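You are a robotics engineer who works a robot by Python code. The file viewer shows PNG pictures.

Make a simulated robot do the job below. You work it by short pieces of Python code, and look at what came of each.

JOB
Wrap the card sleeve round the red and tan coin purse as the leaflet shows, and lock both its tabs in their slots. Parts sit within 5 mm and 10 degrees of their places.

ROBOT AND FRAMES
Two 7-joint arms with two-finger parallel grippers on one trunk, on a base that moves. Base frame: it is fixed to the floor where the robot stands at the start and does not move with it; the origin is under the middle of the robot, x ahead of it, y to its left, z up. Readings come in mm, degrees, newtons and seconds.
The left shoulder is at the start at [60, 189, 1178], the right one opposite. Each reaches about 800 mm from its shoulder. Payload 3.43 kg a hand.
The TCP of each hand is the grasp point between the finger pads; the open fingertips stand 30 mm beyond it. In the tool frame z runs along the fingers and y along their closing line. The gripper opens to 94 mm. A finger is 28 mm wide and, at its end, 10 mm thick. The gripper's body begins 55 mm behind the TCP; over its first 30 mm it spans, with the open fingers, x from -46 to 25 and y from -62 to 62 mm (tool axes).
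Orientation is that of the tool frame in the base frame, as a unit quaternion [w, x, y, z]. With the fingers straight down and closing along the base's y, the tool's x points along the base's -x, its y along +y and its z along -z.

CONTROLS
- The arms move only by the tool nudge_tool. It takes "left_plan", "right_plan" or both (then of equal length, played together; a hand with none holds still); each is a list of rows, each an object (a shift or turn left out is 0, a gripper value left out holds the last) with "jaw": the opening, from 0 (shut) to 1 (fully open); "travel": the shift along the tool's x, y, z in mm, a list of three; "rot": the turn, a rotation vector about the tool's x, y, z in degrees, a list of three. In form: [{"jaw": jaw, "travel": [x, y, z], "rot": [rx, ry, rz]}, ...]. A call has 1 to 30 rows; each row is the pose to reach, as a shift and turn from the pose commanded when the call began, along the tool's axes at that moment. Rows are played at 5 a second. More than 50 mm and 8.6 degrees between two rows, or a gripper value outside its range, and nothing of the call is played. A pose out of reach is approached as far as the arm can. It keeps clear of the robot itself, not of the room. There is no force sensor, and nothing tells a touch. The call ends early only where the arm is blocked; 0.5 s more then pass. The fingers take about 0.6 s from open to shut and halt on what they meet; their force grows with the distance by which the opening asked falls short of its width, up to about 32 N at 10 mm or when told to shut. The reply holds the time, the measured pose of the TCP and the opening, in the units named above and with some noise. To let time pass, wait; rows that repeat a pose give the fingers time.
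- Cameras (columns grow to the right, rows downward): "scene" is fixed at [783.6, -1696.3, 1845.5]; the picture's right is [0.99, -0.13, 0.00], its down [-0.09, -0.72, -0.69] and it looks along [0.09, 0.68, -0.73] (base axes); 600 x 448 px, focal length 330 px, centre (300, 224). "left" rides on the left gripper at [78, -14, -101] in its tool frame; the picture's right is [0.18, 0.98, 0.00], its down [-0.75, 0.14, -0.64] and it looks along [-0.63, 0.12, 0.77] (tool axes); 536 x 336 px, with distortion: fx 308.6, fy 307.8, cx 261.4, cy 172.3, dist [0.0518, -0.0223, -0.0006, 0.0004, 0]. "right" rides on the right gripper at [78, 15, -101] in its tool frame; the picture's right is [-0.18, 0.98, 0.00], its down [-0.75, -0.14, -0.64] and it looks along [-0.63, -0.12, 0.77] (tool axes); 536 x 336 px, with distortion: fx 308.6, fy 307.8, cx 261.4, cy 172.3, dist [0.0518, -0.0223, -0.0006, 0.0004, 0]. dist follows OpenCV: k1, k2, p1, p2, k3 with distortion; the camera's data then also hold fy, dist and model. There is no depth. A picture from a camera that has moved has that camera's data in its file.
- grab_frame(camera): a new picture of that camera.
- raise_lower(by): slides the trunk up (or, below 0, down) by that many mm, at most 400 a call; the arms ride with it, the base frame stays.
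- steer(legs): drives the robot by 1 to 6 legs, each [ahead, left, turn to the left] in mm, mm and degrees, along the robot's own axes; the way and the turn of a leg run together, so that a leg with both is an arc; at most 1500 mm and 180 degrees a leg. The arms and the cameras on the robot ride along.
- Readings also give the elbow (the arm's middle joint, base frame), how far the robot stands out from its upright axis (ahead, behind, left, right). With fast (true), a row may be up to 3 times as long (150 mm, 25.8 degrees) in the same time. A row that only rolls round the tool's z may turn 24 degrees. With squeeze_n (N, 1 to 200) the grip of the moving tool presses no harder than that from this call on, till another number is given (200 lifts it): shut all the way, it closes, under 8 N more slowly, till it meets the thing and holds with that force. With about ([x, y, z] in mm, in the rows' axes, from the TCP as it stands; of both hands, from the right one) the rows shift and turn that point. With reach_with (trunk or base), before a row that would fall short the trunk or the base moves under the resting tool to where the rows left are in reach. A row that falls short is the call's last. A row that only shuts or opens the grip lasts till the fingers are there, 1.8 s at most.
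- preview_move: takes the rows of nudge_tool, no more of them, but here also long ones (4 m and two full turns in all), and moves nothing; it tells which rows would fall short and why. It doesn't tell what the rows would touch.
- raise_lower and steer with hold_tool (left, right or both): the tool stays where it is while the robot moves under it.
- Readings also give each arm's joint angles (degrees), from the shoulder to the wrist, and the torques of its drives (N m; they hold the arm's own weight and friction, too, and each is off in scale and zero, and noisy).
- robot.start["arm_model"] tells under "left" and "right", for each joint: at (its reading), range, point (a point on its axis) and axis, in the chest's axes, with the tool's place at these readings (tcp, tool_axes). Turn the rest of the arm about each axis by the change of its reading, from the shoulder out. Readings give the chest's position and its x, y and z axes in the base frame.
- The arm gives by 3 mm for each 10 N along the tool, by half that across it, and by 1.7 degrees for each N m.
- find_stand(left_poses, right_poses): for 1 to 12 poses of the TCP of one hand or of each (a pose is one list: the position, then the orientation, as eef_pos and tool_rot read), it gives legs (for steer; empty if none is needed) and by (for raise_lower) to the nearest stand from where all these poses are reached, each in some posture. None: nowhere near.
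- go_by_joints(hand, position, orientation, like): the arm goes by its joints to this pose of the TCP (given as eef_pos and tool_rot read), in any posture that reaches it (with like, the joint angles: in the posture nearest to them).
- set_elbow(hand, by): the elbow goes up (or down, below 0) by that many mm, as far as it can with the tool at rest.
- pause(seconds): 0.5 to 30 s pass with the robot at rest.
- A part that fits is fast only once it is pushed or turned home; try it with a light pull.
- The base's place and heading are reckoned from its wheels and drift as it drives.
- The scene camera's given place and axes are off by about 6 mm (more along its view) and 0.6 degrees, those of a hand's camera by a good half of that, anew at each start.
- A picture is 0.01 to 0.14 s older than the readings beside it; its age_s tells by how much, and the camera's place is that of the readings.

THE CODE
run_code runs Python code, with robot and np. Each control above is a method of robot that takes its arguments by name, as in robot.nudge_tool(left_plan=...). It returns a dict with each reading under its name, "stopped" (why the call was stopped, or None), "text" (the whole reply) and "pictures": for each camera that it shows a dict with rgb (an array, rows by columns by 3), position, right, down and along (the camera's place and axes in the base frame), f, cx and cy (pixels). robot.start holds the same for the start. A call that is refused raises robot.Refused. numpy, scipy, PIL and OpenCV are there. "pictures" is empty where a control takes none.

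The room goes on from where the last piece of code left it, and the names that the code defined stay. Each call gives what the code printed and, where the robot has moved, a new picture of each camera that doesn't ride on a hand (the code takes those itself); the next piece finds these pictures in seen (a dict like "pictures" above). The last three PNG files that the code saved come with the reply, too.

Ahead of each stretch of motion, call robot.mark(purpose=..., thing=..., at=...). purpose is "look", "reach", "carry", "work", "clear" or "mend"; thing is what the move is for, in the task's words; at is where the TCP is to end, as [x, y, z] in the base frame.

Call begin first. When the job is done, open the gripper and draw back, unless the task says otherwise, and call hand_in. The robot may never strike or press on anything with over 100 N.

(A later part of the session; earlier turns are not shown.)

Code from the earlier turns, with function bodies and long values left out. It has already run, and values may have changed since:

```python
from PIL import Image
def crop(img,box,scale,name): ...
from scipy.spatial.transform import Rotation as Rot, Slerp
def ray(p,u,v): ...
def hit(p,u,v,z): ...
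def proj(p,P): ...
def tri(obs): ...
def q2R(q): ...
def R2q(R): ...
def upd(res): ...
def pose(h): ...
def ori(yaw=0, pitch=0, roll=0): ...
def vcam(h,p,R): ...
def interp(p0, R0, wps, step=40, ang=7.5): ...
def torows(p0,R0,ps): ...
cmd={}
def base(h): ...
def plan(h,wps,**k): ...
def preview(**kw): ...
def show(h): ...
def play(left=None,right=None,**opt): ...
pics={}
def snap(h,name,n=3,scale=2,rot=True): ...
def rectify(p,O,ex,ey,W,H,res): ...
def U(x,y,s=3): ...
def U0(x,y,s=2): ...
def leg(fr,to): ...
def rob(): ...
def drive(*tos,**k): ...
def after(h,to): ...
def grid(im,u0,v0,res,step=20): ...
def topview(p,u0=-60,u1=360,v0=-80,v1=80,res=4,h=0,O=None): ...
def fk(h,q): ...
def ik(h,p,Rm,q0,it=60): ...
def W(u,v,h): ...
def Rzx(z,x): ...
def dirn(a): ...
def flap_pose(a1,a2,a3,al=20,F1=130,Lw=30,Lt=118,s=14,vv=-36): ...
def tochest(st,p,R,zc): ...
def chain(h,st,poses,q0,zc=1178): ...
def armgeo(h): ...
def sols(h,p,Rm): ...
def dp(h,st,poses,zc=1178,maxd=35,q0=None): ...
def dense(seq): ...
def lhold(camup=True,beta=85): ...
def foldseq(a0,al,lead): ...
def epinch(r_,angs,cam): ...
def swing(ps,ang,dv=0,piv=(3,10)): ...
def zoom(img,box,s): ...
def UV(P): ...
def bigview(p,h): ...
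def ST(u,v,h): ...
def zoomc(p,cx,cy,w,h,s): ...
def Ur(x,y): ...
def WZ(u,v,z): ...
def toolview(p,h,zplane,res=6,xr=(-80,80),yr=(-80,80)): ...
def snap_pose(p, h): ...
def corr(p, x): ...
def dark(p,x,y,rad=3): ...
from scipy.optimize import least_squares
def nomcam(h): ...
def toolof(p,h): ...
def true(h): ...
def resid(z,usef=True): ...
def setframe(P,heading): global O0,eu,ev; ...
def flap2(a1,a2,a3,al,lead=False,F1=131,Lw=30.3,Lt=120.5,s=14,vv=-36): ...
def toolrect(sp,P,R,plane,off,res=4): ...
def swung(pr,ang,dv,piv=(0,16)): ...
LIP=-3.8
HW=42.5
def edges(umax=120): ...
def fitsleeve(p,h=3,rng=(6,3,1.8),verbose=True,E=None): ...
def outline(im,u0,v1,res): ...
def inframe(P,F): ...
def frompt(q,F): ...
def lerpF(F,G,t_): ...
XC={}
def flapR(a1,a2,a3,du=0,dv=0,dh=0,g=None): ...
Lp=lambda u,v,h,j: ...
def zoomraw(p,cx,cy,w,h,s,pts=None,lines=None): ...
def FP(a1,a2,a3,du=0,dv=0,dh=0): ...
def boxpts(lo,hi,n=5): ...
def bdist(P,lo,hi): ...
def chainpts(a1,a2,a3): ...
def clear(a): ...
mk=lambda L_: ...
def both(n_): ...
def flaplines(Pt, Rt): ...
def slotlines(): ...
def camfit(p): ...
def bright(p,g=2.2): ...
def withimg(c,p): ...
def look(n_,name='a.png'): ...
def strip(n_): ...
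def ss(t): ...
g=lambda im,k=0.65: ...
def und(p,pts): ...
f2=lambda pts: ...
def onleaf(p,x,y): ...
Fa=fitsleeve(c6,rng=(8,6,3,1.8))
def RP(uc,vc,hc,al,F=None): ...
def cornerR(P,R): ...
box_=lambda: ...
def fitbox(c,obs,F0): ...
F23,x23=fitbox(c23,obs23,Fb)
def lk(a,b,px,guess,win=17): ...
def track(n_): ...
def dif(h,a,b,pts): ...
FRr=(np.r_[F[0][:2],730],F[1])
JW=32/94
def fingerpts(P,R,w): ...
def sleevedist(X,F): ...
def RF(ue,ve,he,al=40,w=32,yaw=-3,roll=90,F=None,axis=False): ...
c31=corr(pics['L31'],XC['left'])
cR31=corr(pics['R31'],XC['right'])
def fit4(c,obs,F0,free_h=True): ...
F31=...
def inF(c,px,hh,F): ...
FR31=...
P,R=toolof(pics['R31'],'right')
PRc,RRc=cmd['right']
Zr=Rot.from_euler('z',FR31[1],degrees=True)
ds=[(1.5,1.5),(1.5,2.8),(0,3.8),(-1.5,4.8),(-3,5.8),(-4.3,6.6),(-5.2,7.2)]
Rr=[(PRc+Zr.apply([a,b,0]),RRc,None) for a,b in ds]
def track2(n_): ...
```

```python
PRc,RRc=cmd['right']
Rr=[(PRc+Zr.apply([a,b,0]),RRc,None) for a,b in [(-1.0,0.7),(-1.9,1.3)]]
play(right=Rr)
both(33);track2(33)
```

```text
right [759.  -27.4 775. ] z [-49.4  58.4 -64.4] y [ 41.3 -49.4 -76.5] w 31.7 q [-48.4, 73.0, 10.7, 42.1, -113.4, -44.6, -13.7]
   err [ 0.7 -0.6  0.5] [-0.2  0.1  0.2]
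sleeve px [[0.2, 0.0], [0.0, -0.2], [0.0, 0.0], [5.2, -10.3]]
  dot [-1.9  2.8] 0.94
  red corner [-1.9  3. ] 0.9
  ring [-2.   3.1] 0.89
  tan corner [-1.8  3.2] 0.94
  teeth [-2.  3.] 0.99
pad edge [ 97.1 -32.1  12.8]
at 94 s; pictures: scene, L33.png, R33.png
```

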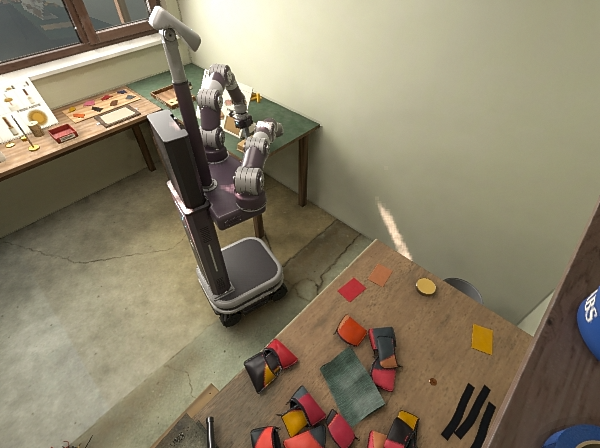

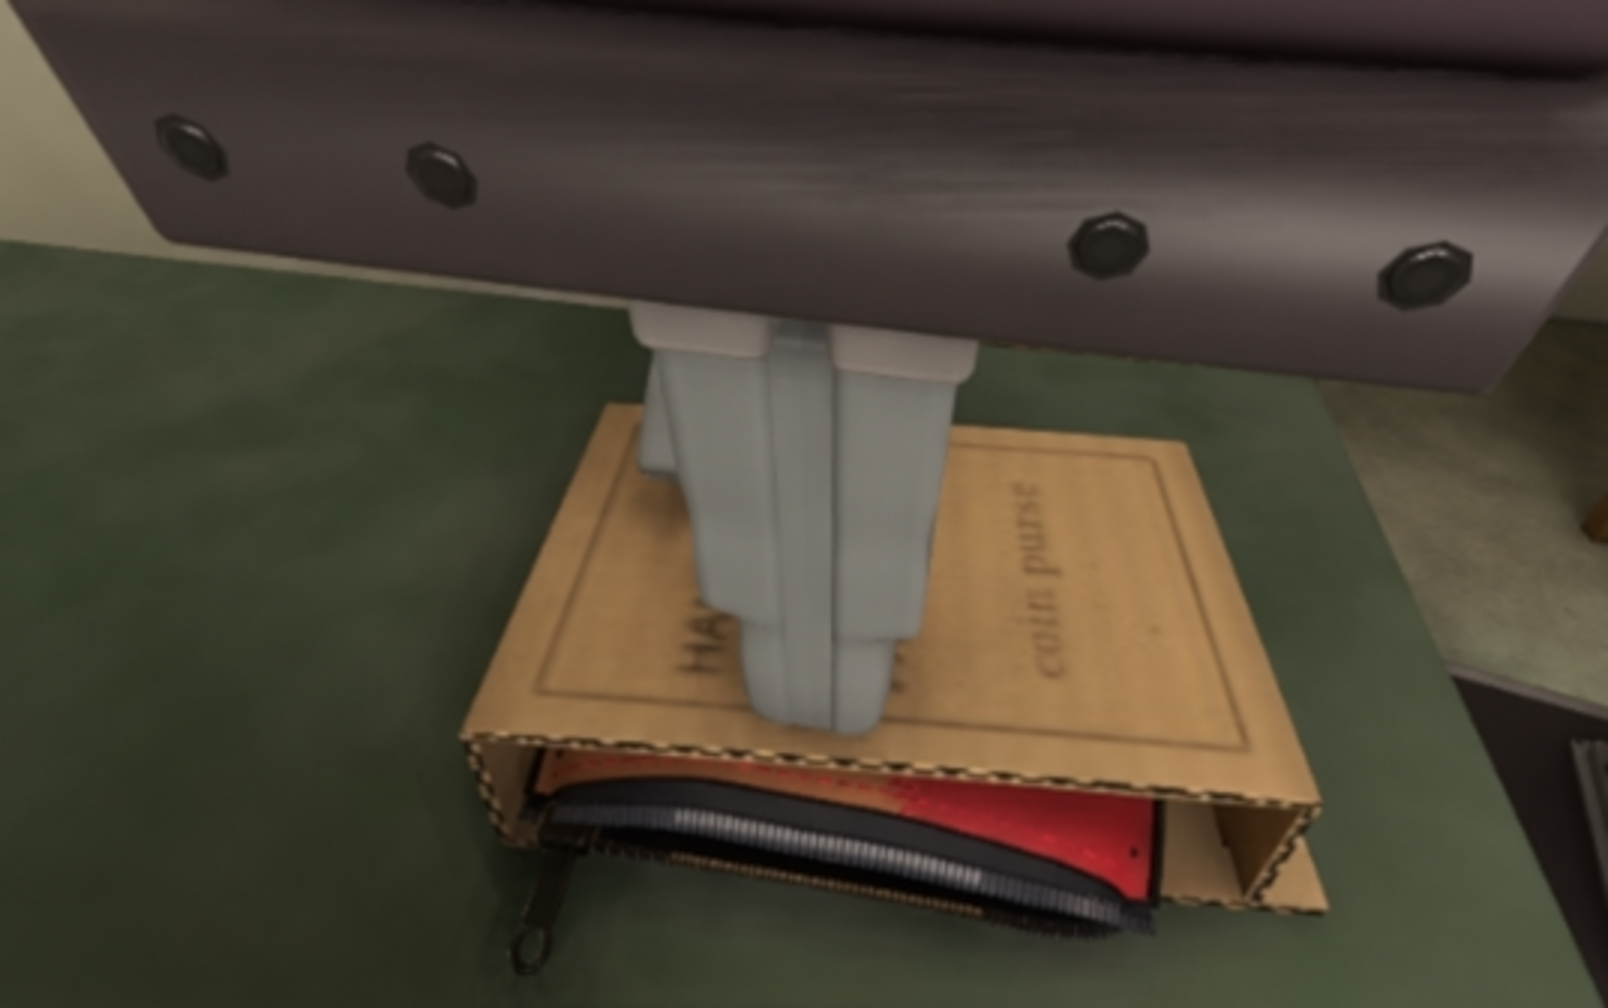

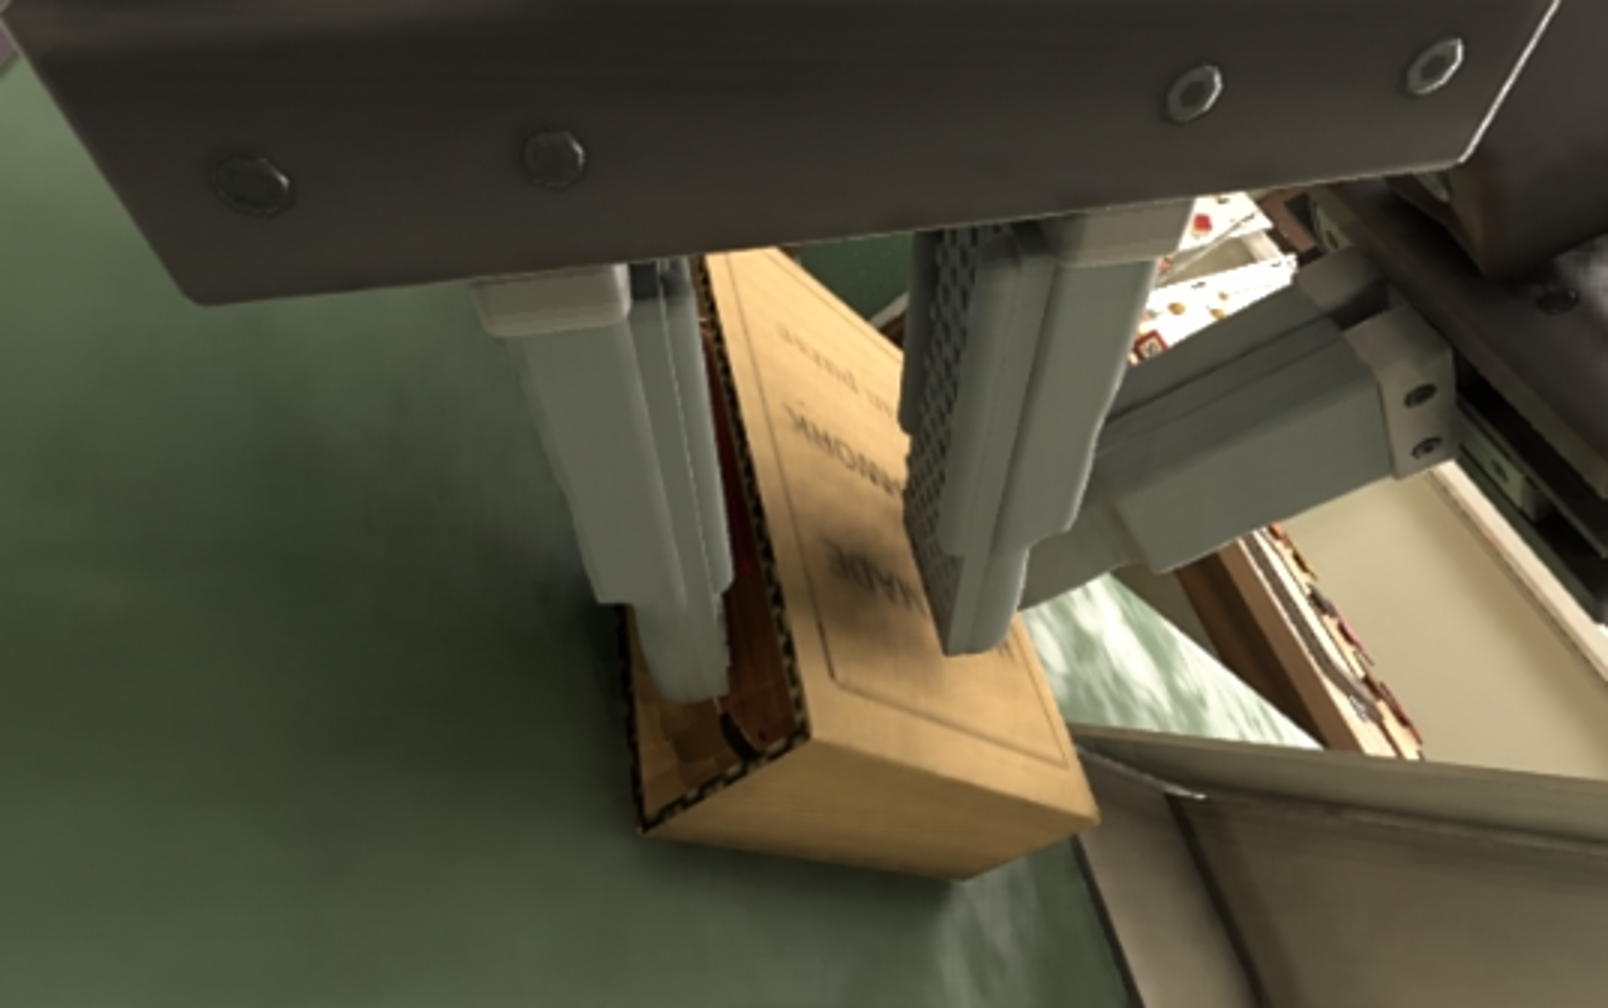

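```python
PRc,RRc=cmd['right'];PLc,RLc=cmd['left']
dr=[(0,-3,0,JW),(0,-10,0,JW),(0,-21,2,JW),(-2,-36,12,JW),(-5,-52,30,0.45),(-9,-67,52,0.7),(-13,-79,73,0.95),(-16,-87,89,1),(-18,-92,98,1),(-18,-93,100,1)]
dl=[(0,0,0,0),(0,0,0.5,0),(0,0,4,0),(-2,1,15,0),(-8,3,36,0.25),(-17,6,62,0.55),(-27,9,86,0.85),(-35,11,104,1),(-39,12,114,1),(-40,12,116,1)]
Rr=[(PRc+Zr.apply(d[:3]),RRc,d[3]) for d in dr];Lr=[(PLc+Zr.apply(d[:3]),RLc,d[3]) for d in dl]
print([np.array(sleevedist(fingerpts(P,R,j*94),FR31)).tolist() for P,R,j in Rr])
r=preview(left=Lr,right=Rr)
if 'every row is in reach' in r['text']:
    robot.mark(purpose="clear",thing="sleeved purse",at=[float(x) for x in Rr[-1][0]])
    play(left=Lr,right=Rr);both(34)
```

```text
[[2.5, 5.5], [5.1, 5.5], [7.1, 7.5], [17.8, 17.5], [42.8, 31.5], [69.9, 44.5], [92.2, 56.5], [106.5, 70.7], [115.0, 79.7], [116.9, 81.7]]
every row is in reach
left [656.   -5.6 908. ] z [ 10.  -14.2 -98.5] y [80.2 59.7 -0.4] w 93.9 q [50.4, 6.7, 31.9, 93.9, 9.6, 54.2, -134.3]
   err [-1.4  1.3 -1.9] [-0.1  0.2  0.1]
right [ 808.1 -107.7  873.9] z [-49.5  58.5 -64.3] y [ 40.9 -49.6 -76.6] w 94.1 q [-40.2, 44.0, 21.2, 65.6, -111.8, -48.7, -23.3]
   err [-0.2 -0.4 -0.6] [-0.2  0.3  0. ]
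at 96 s; pictures: scene, L34.png, R34.png
```

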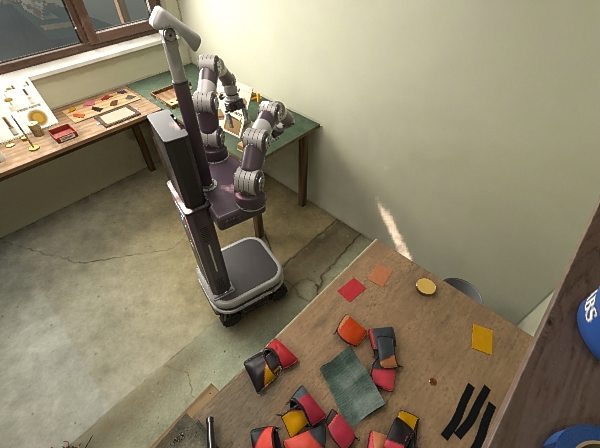

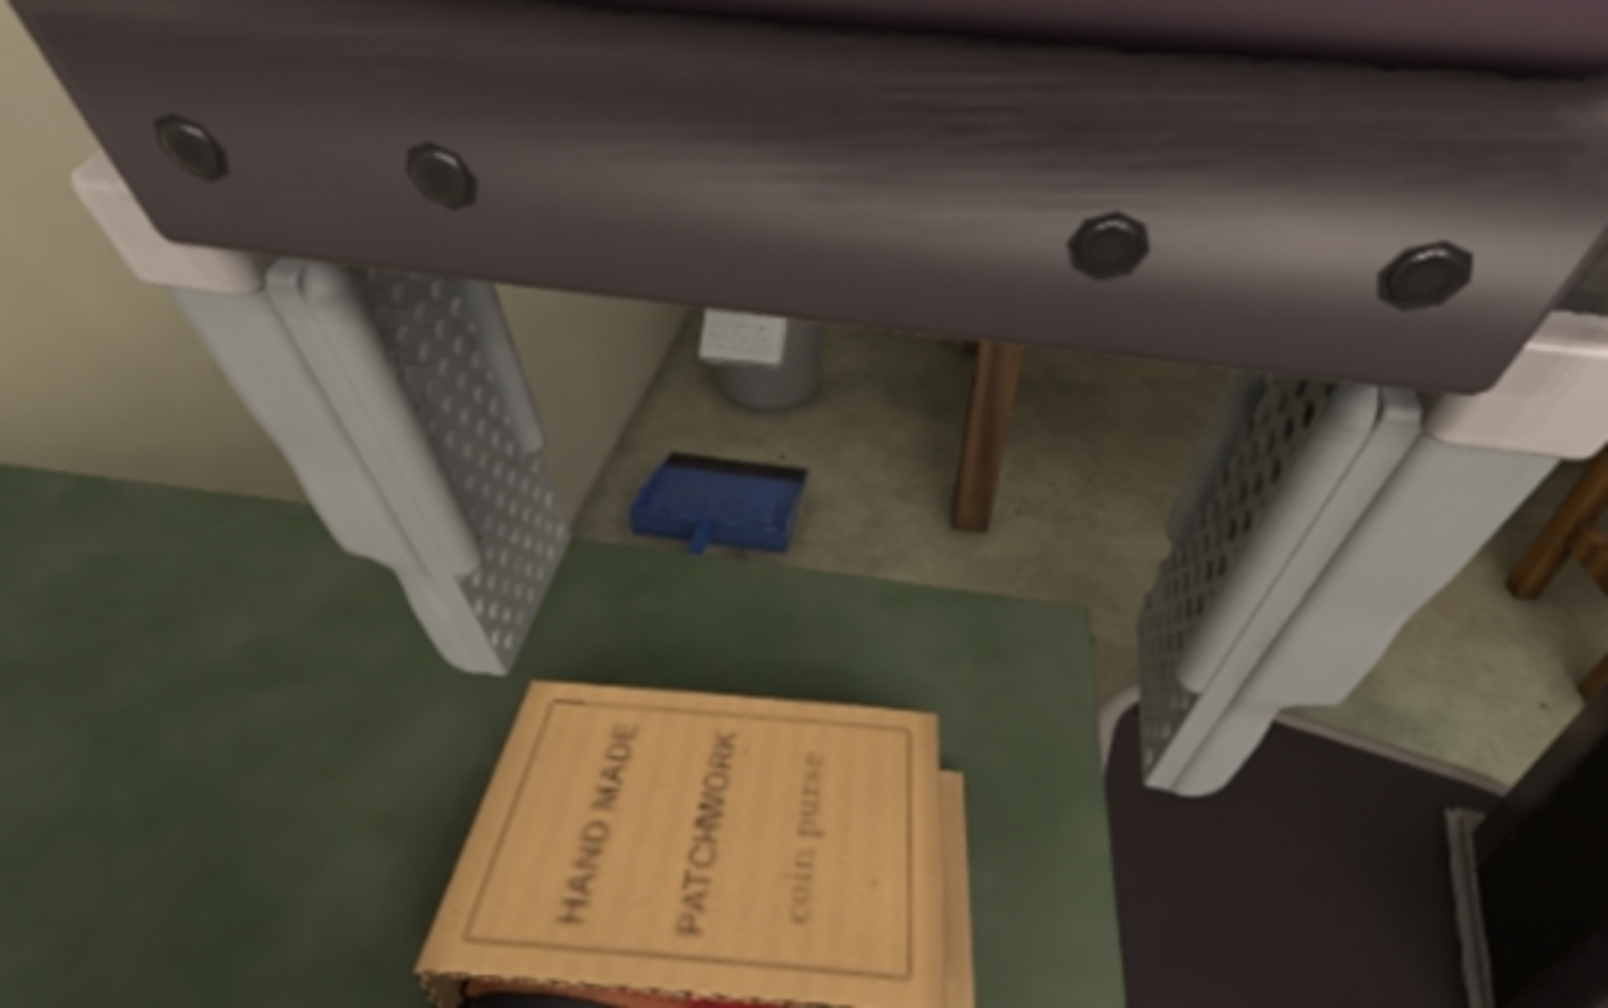

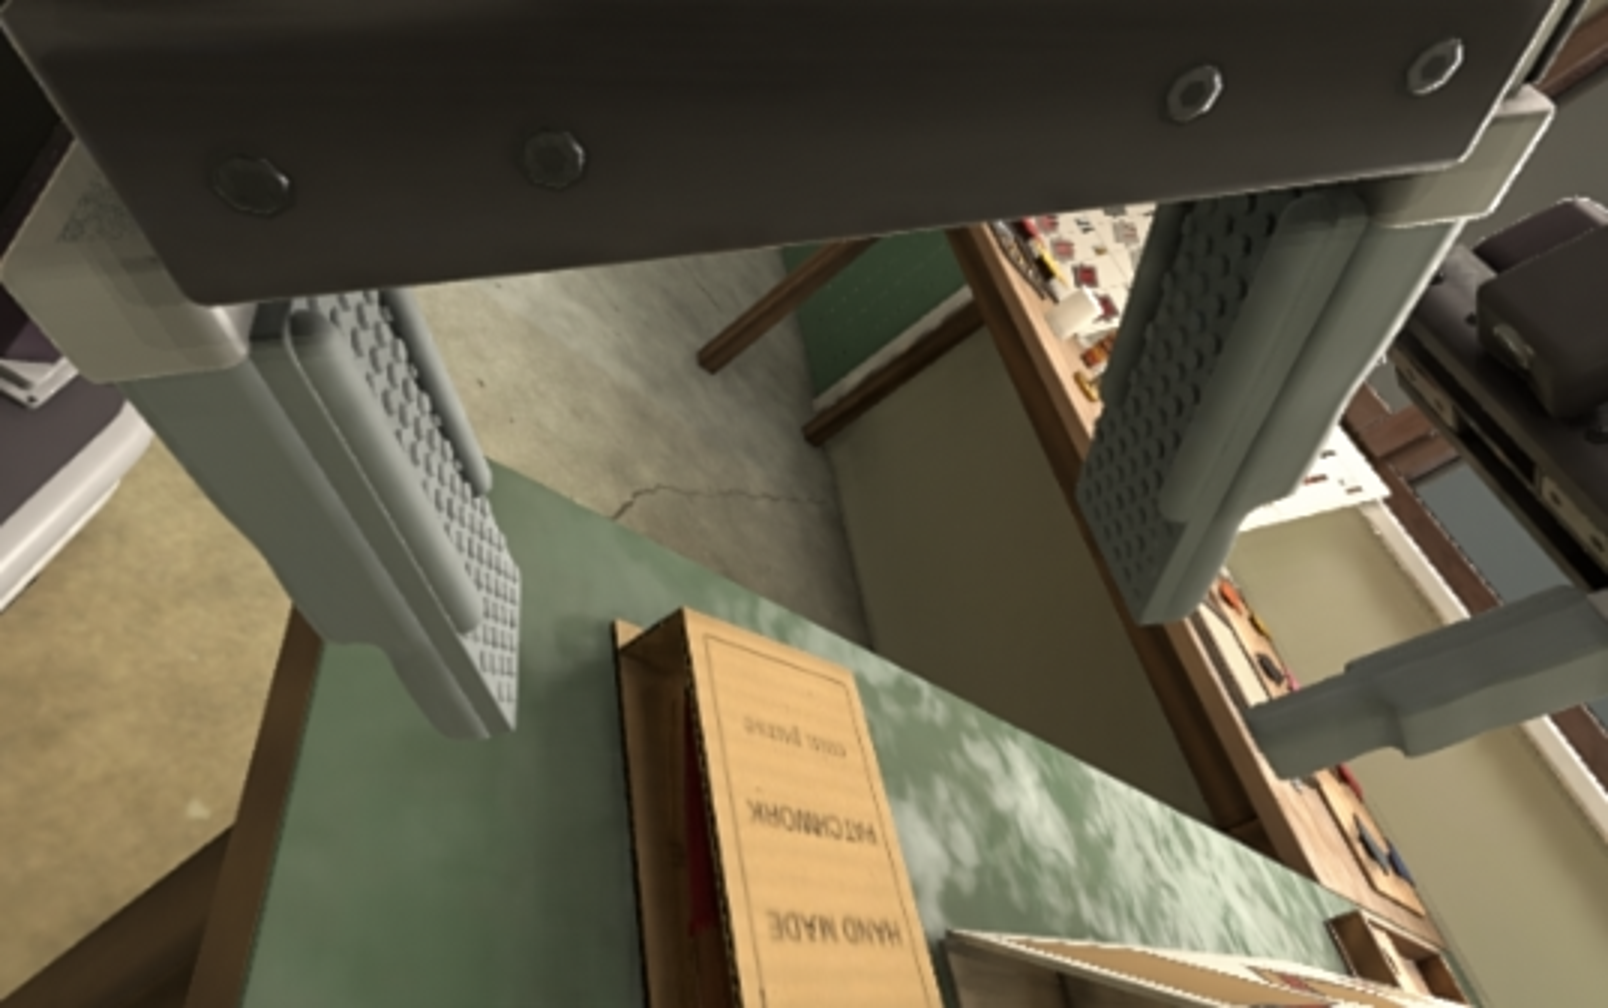

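```python
c34=corr(pics['L34'],XC['left']);cR34=corr(pics['R34'],XC['right'])
px_=lambda x,y:(536-x/3-.5,336-y/3-.5)
F34=fit4(c34,[(px_(416,970),(131.5,HW,32.2)),(px_(531,682),(131.5,-HW,32.2)),(px_(937,714),(7.4,-HW,32.2)),(px_(962,772),(LIP,-HW,3))],F31)
FR34=fit4(cR34,[(px_(683,606),(7.4,-HW,32.2)),(px_(852,673),(7.4,HW,32.2)),(px_(614,621),(LIP,-HW,3)),(px_(622,652),(9.8,-HW,3))],FR31)
def boxl(F):
    q=[[(7.4,-HW,32.2),(7.4,HW,32.2),(131.5,HW,32.2),(131.5,-HW,32.2),(7.4,-HW,32.2),(7.4,-HW,3)],[(131,-HW,3),(LIP,-HW,3),(LIP,HW,3)]]
    return [[frompt(x,F) for x in l] for l in q]
c33=withimg(c31,pics['L33'])
print('seam u at the zip side: before',inF(c33,px_(905,800),19,F31),'now',inF(c34,px_(695,1002),19,F34))
print('far gusset: before',inF(c33,px_(540,770),11,F31),'now',inF(c34,px_(464,988),11,F34))
Image.fromarray(g(zoomraw(c34,305,60,210,120,7,lines=boxl(F34)),0.6)[::-1,::-1]).save('a.png')
Image.fromarray(g(zoomraw(cR34,290,75,130,150,7,lines=boxl(FR34)),0.55)[::-1,::-1]).save('b.png')
print('pack vs first place',inframe(F34[0],Fa),F34[1]-Fa[1])
```

```text
fit [ 1.4  0.6 -0.3 -3. ] res [ 0.2 -0.4 -0.6  0.4  0.2  0.1  0.2 -0. ]
fit [-0.5  0.9 -1.2 -1.3] res [-0.1  0.3  0.2  0.  -0.9  0.8  0.8 -1.1]
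seam u at the zip side: before [65.4 39.6 19. ] now [66.8 39.  19. ]
far gusset: before [126.1  34.3  11. ] now [126.4  37.3  11. ]
pack vs first place [ 4.8 -7.4 -3.7] 4.361706918040831
at 96 s; pictures: a.png, b.png
```

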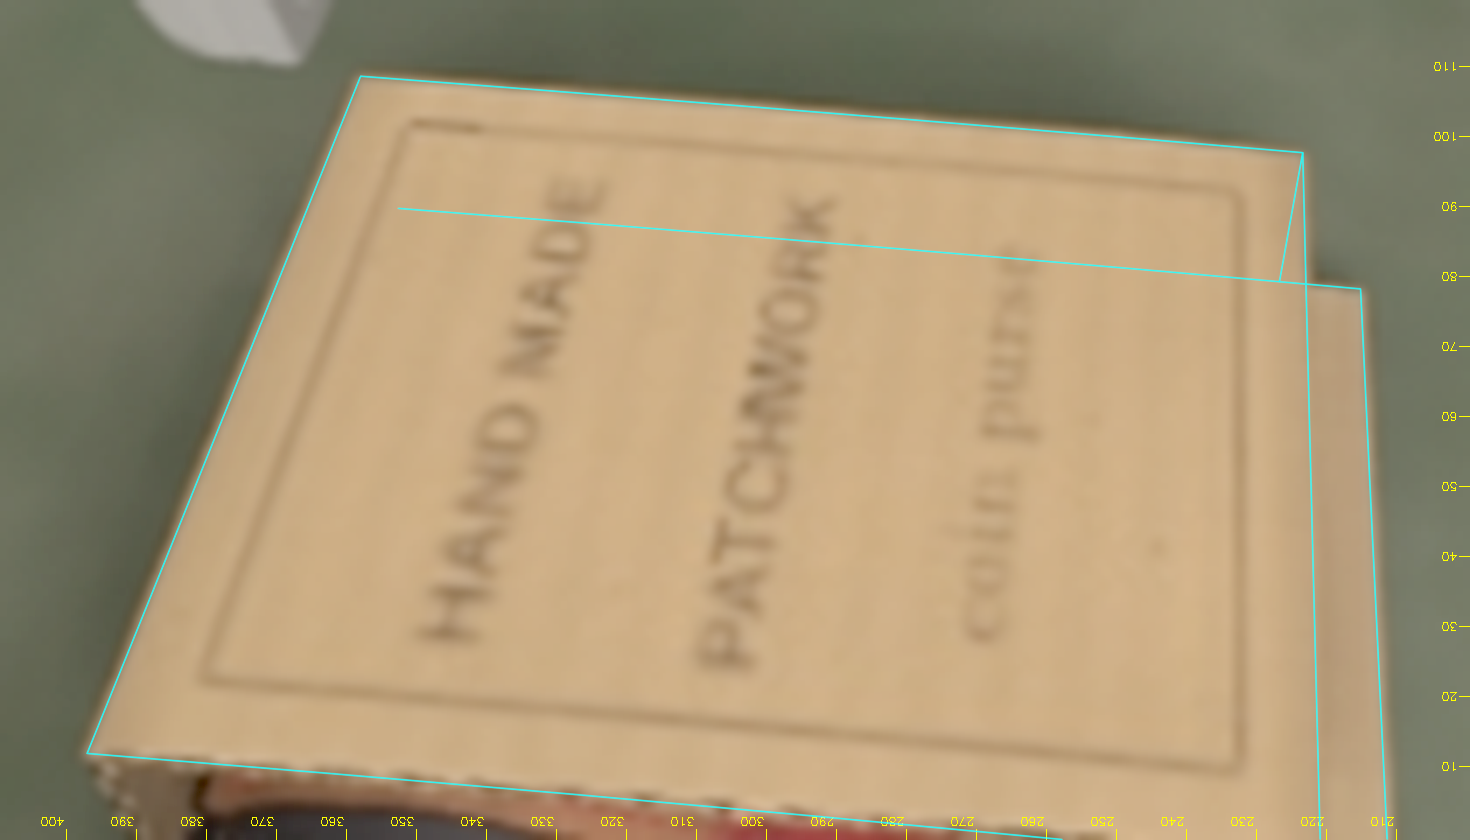

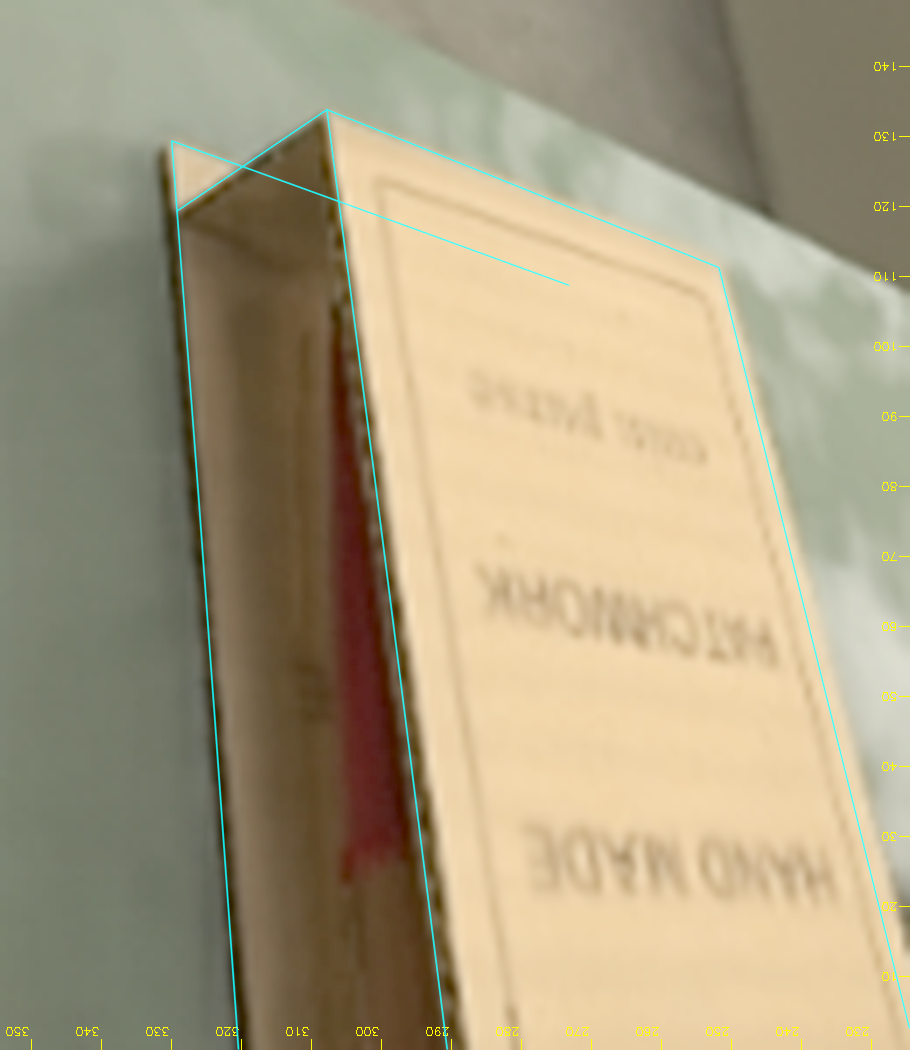

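Request:
hand_in()

```text
Handed in.
```

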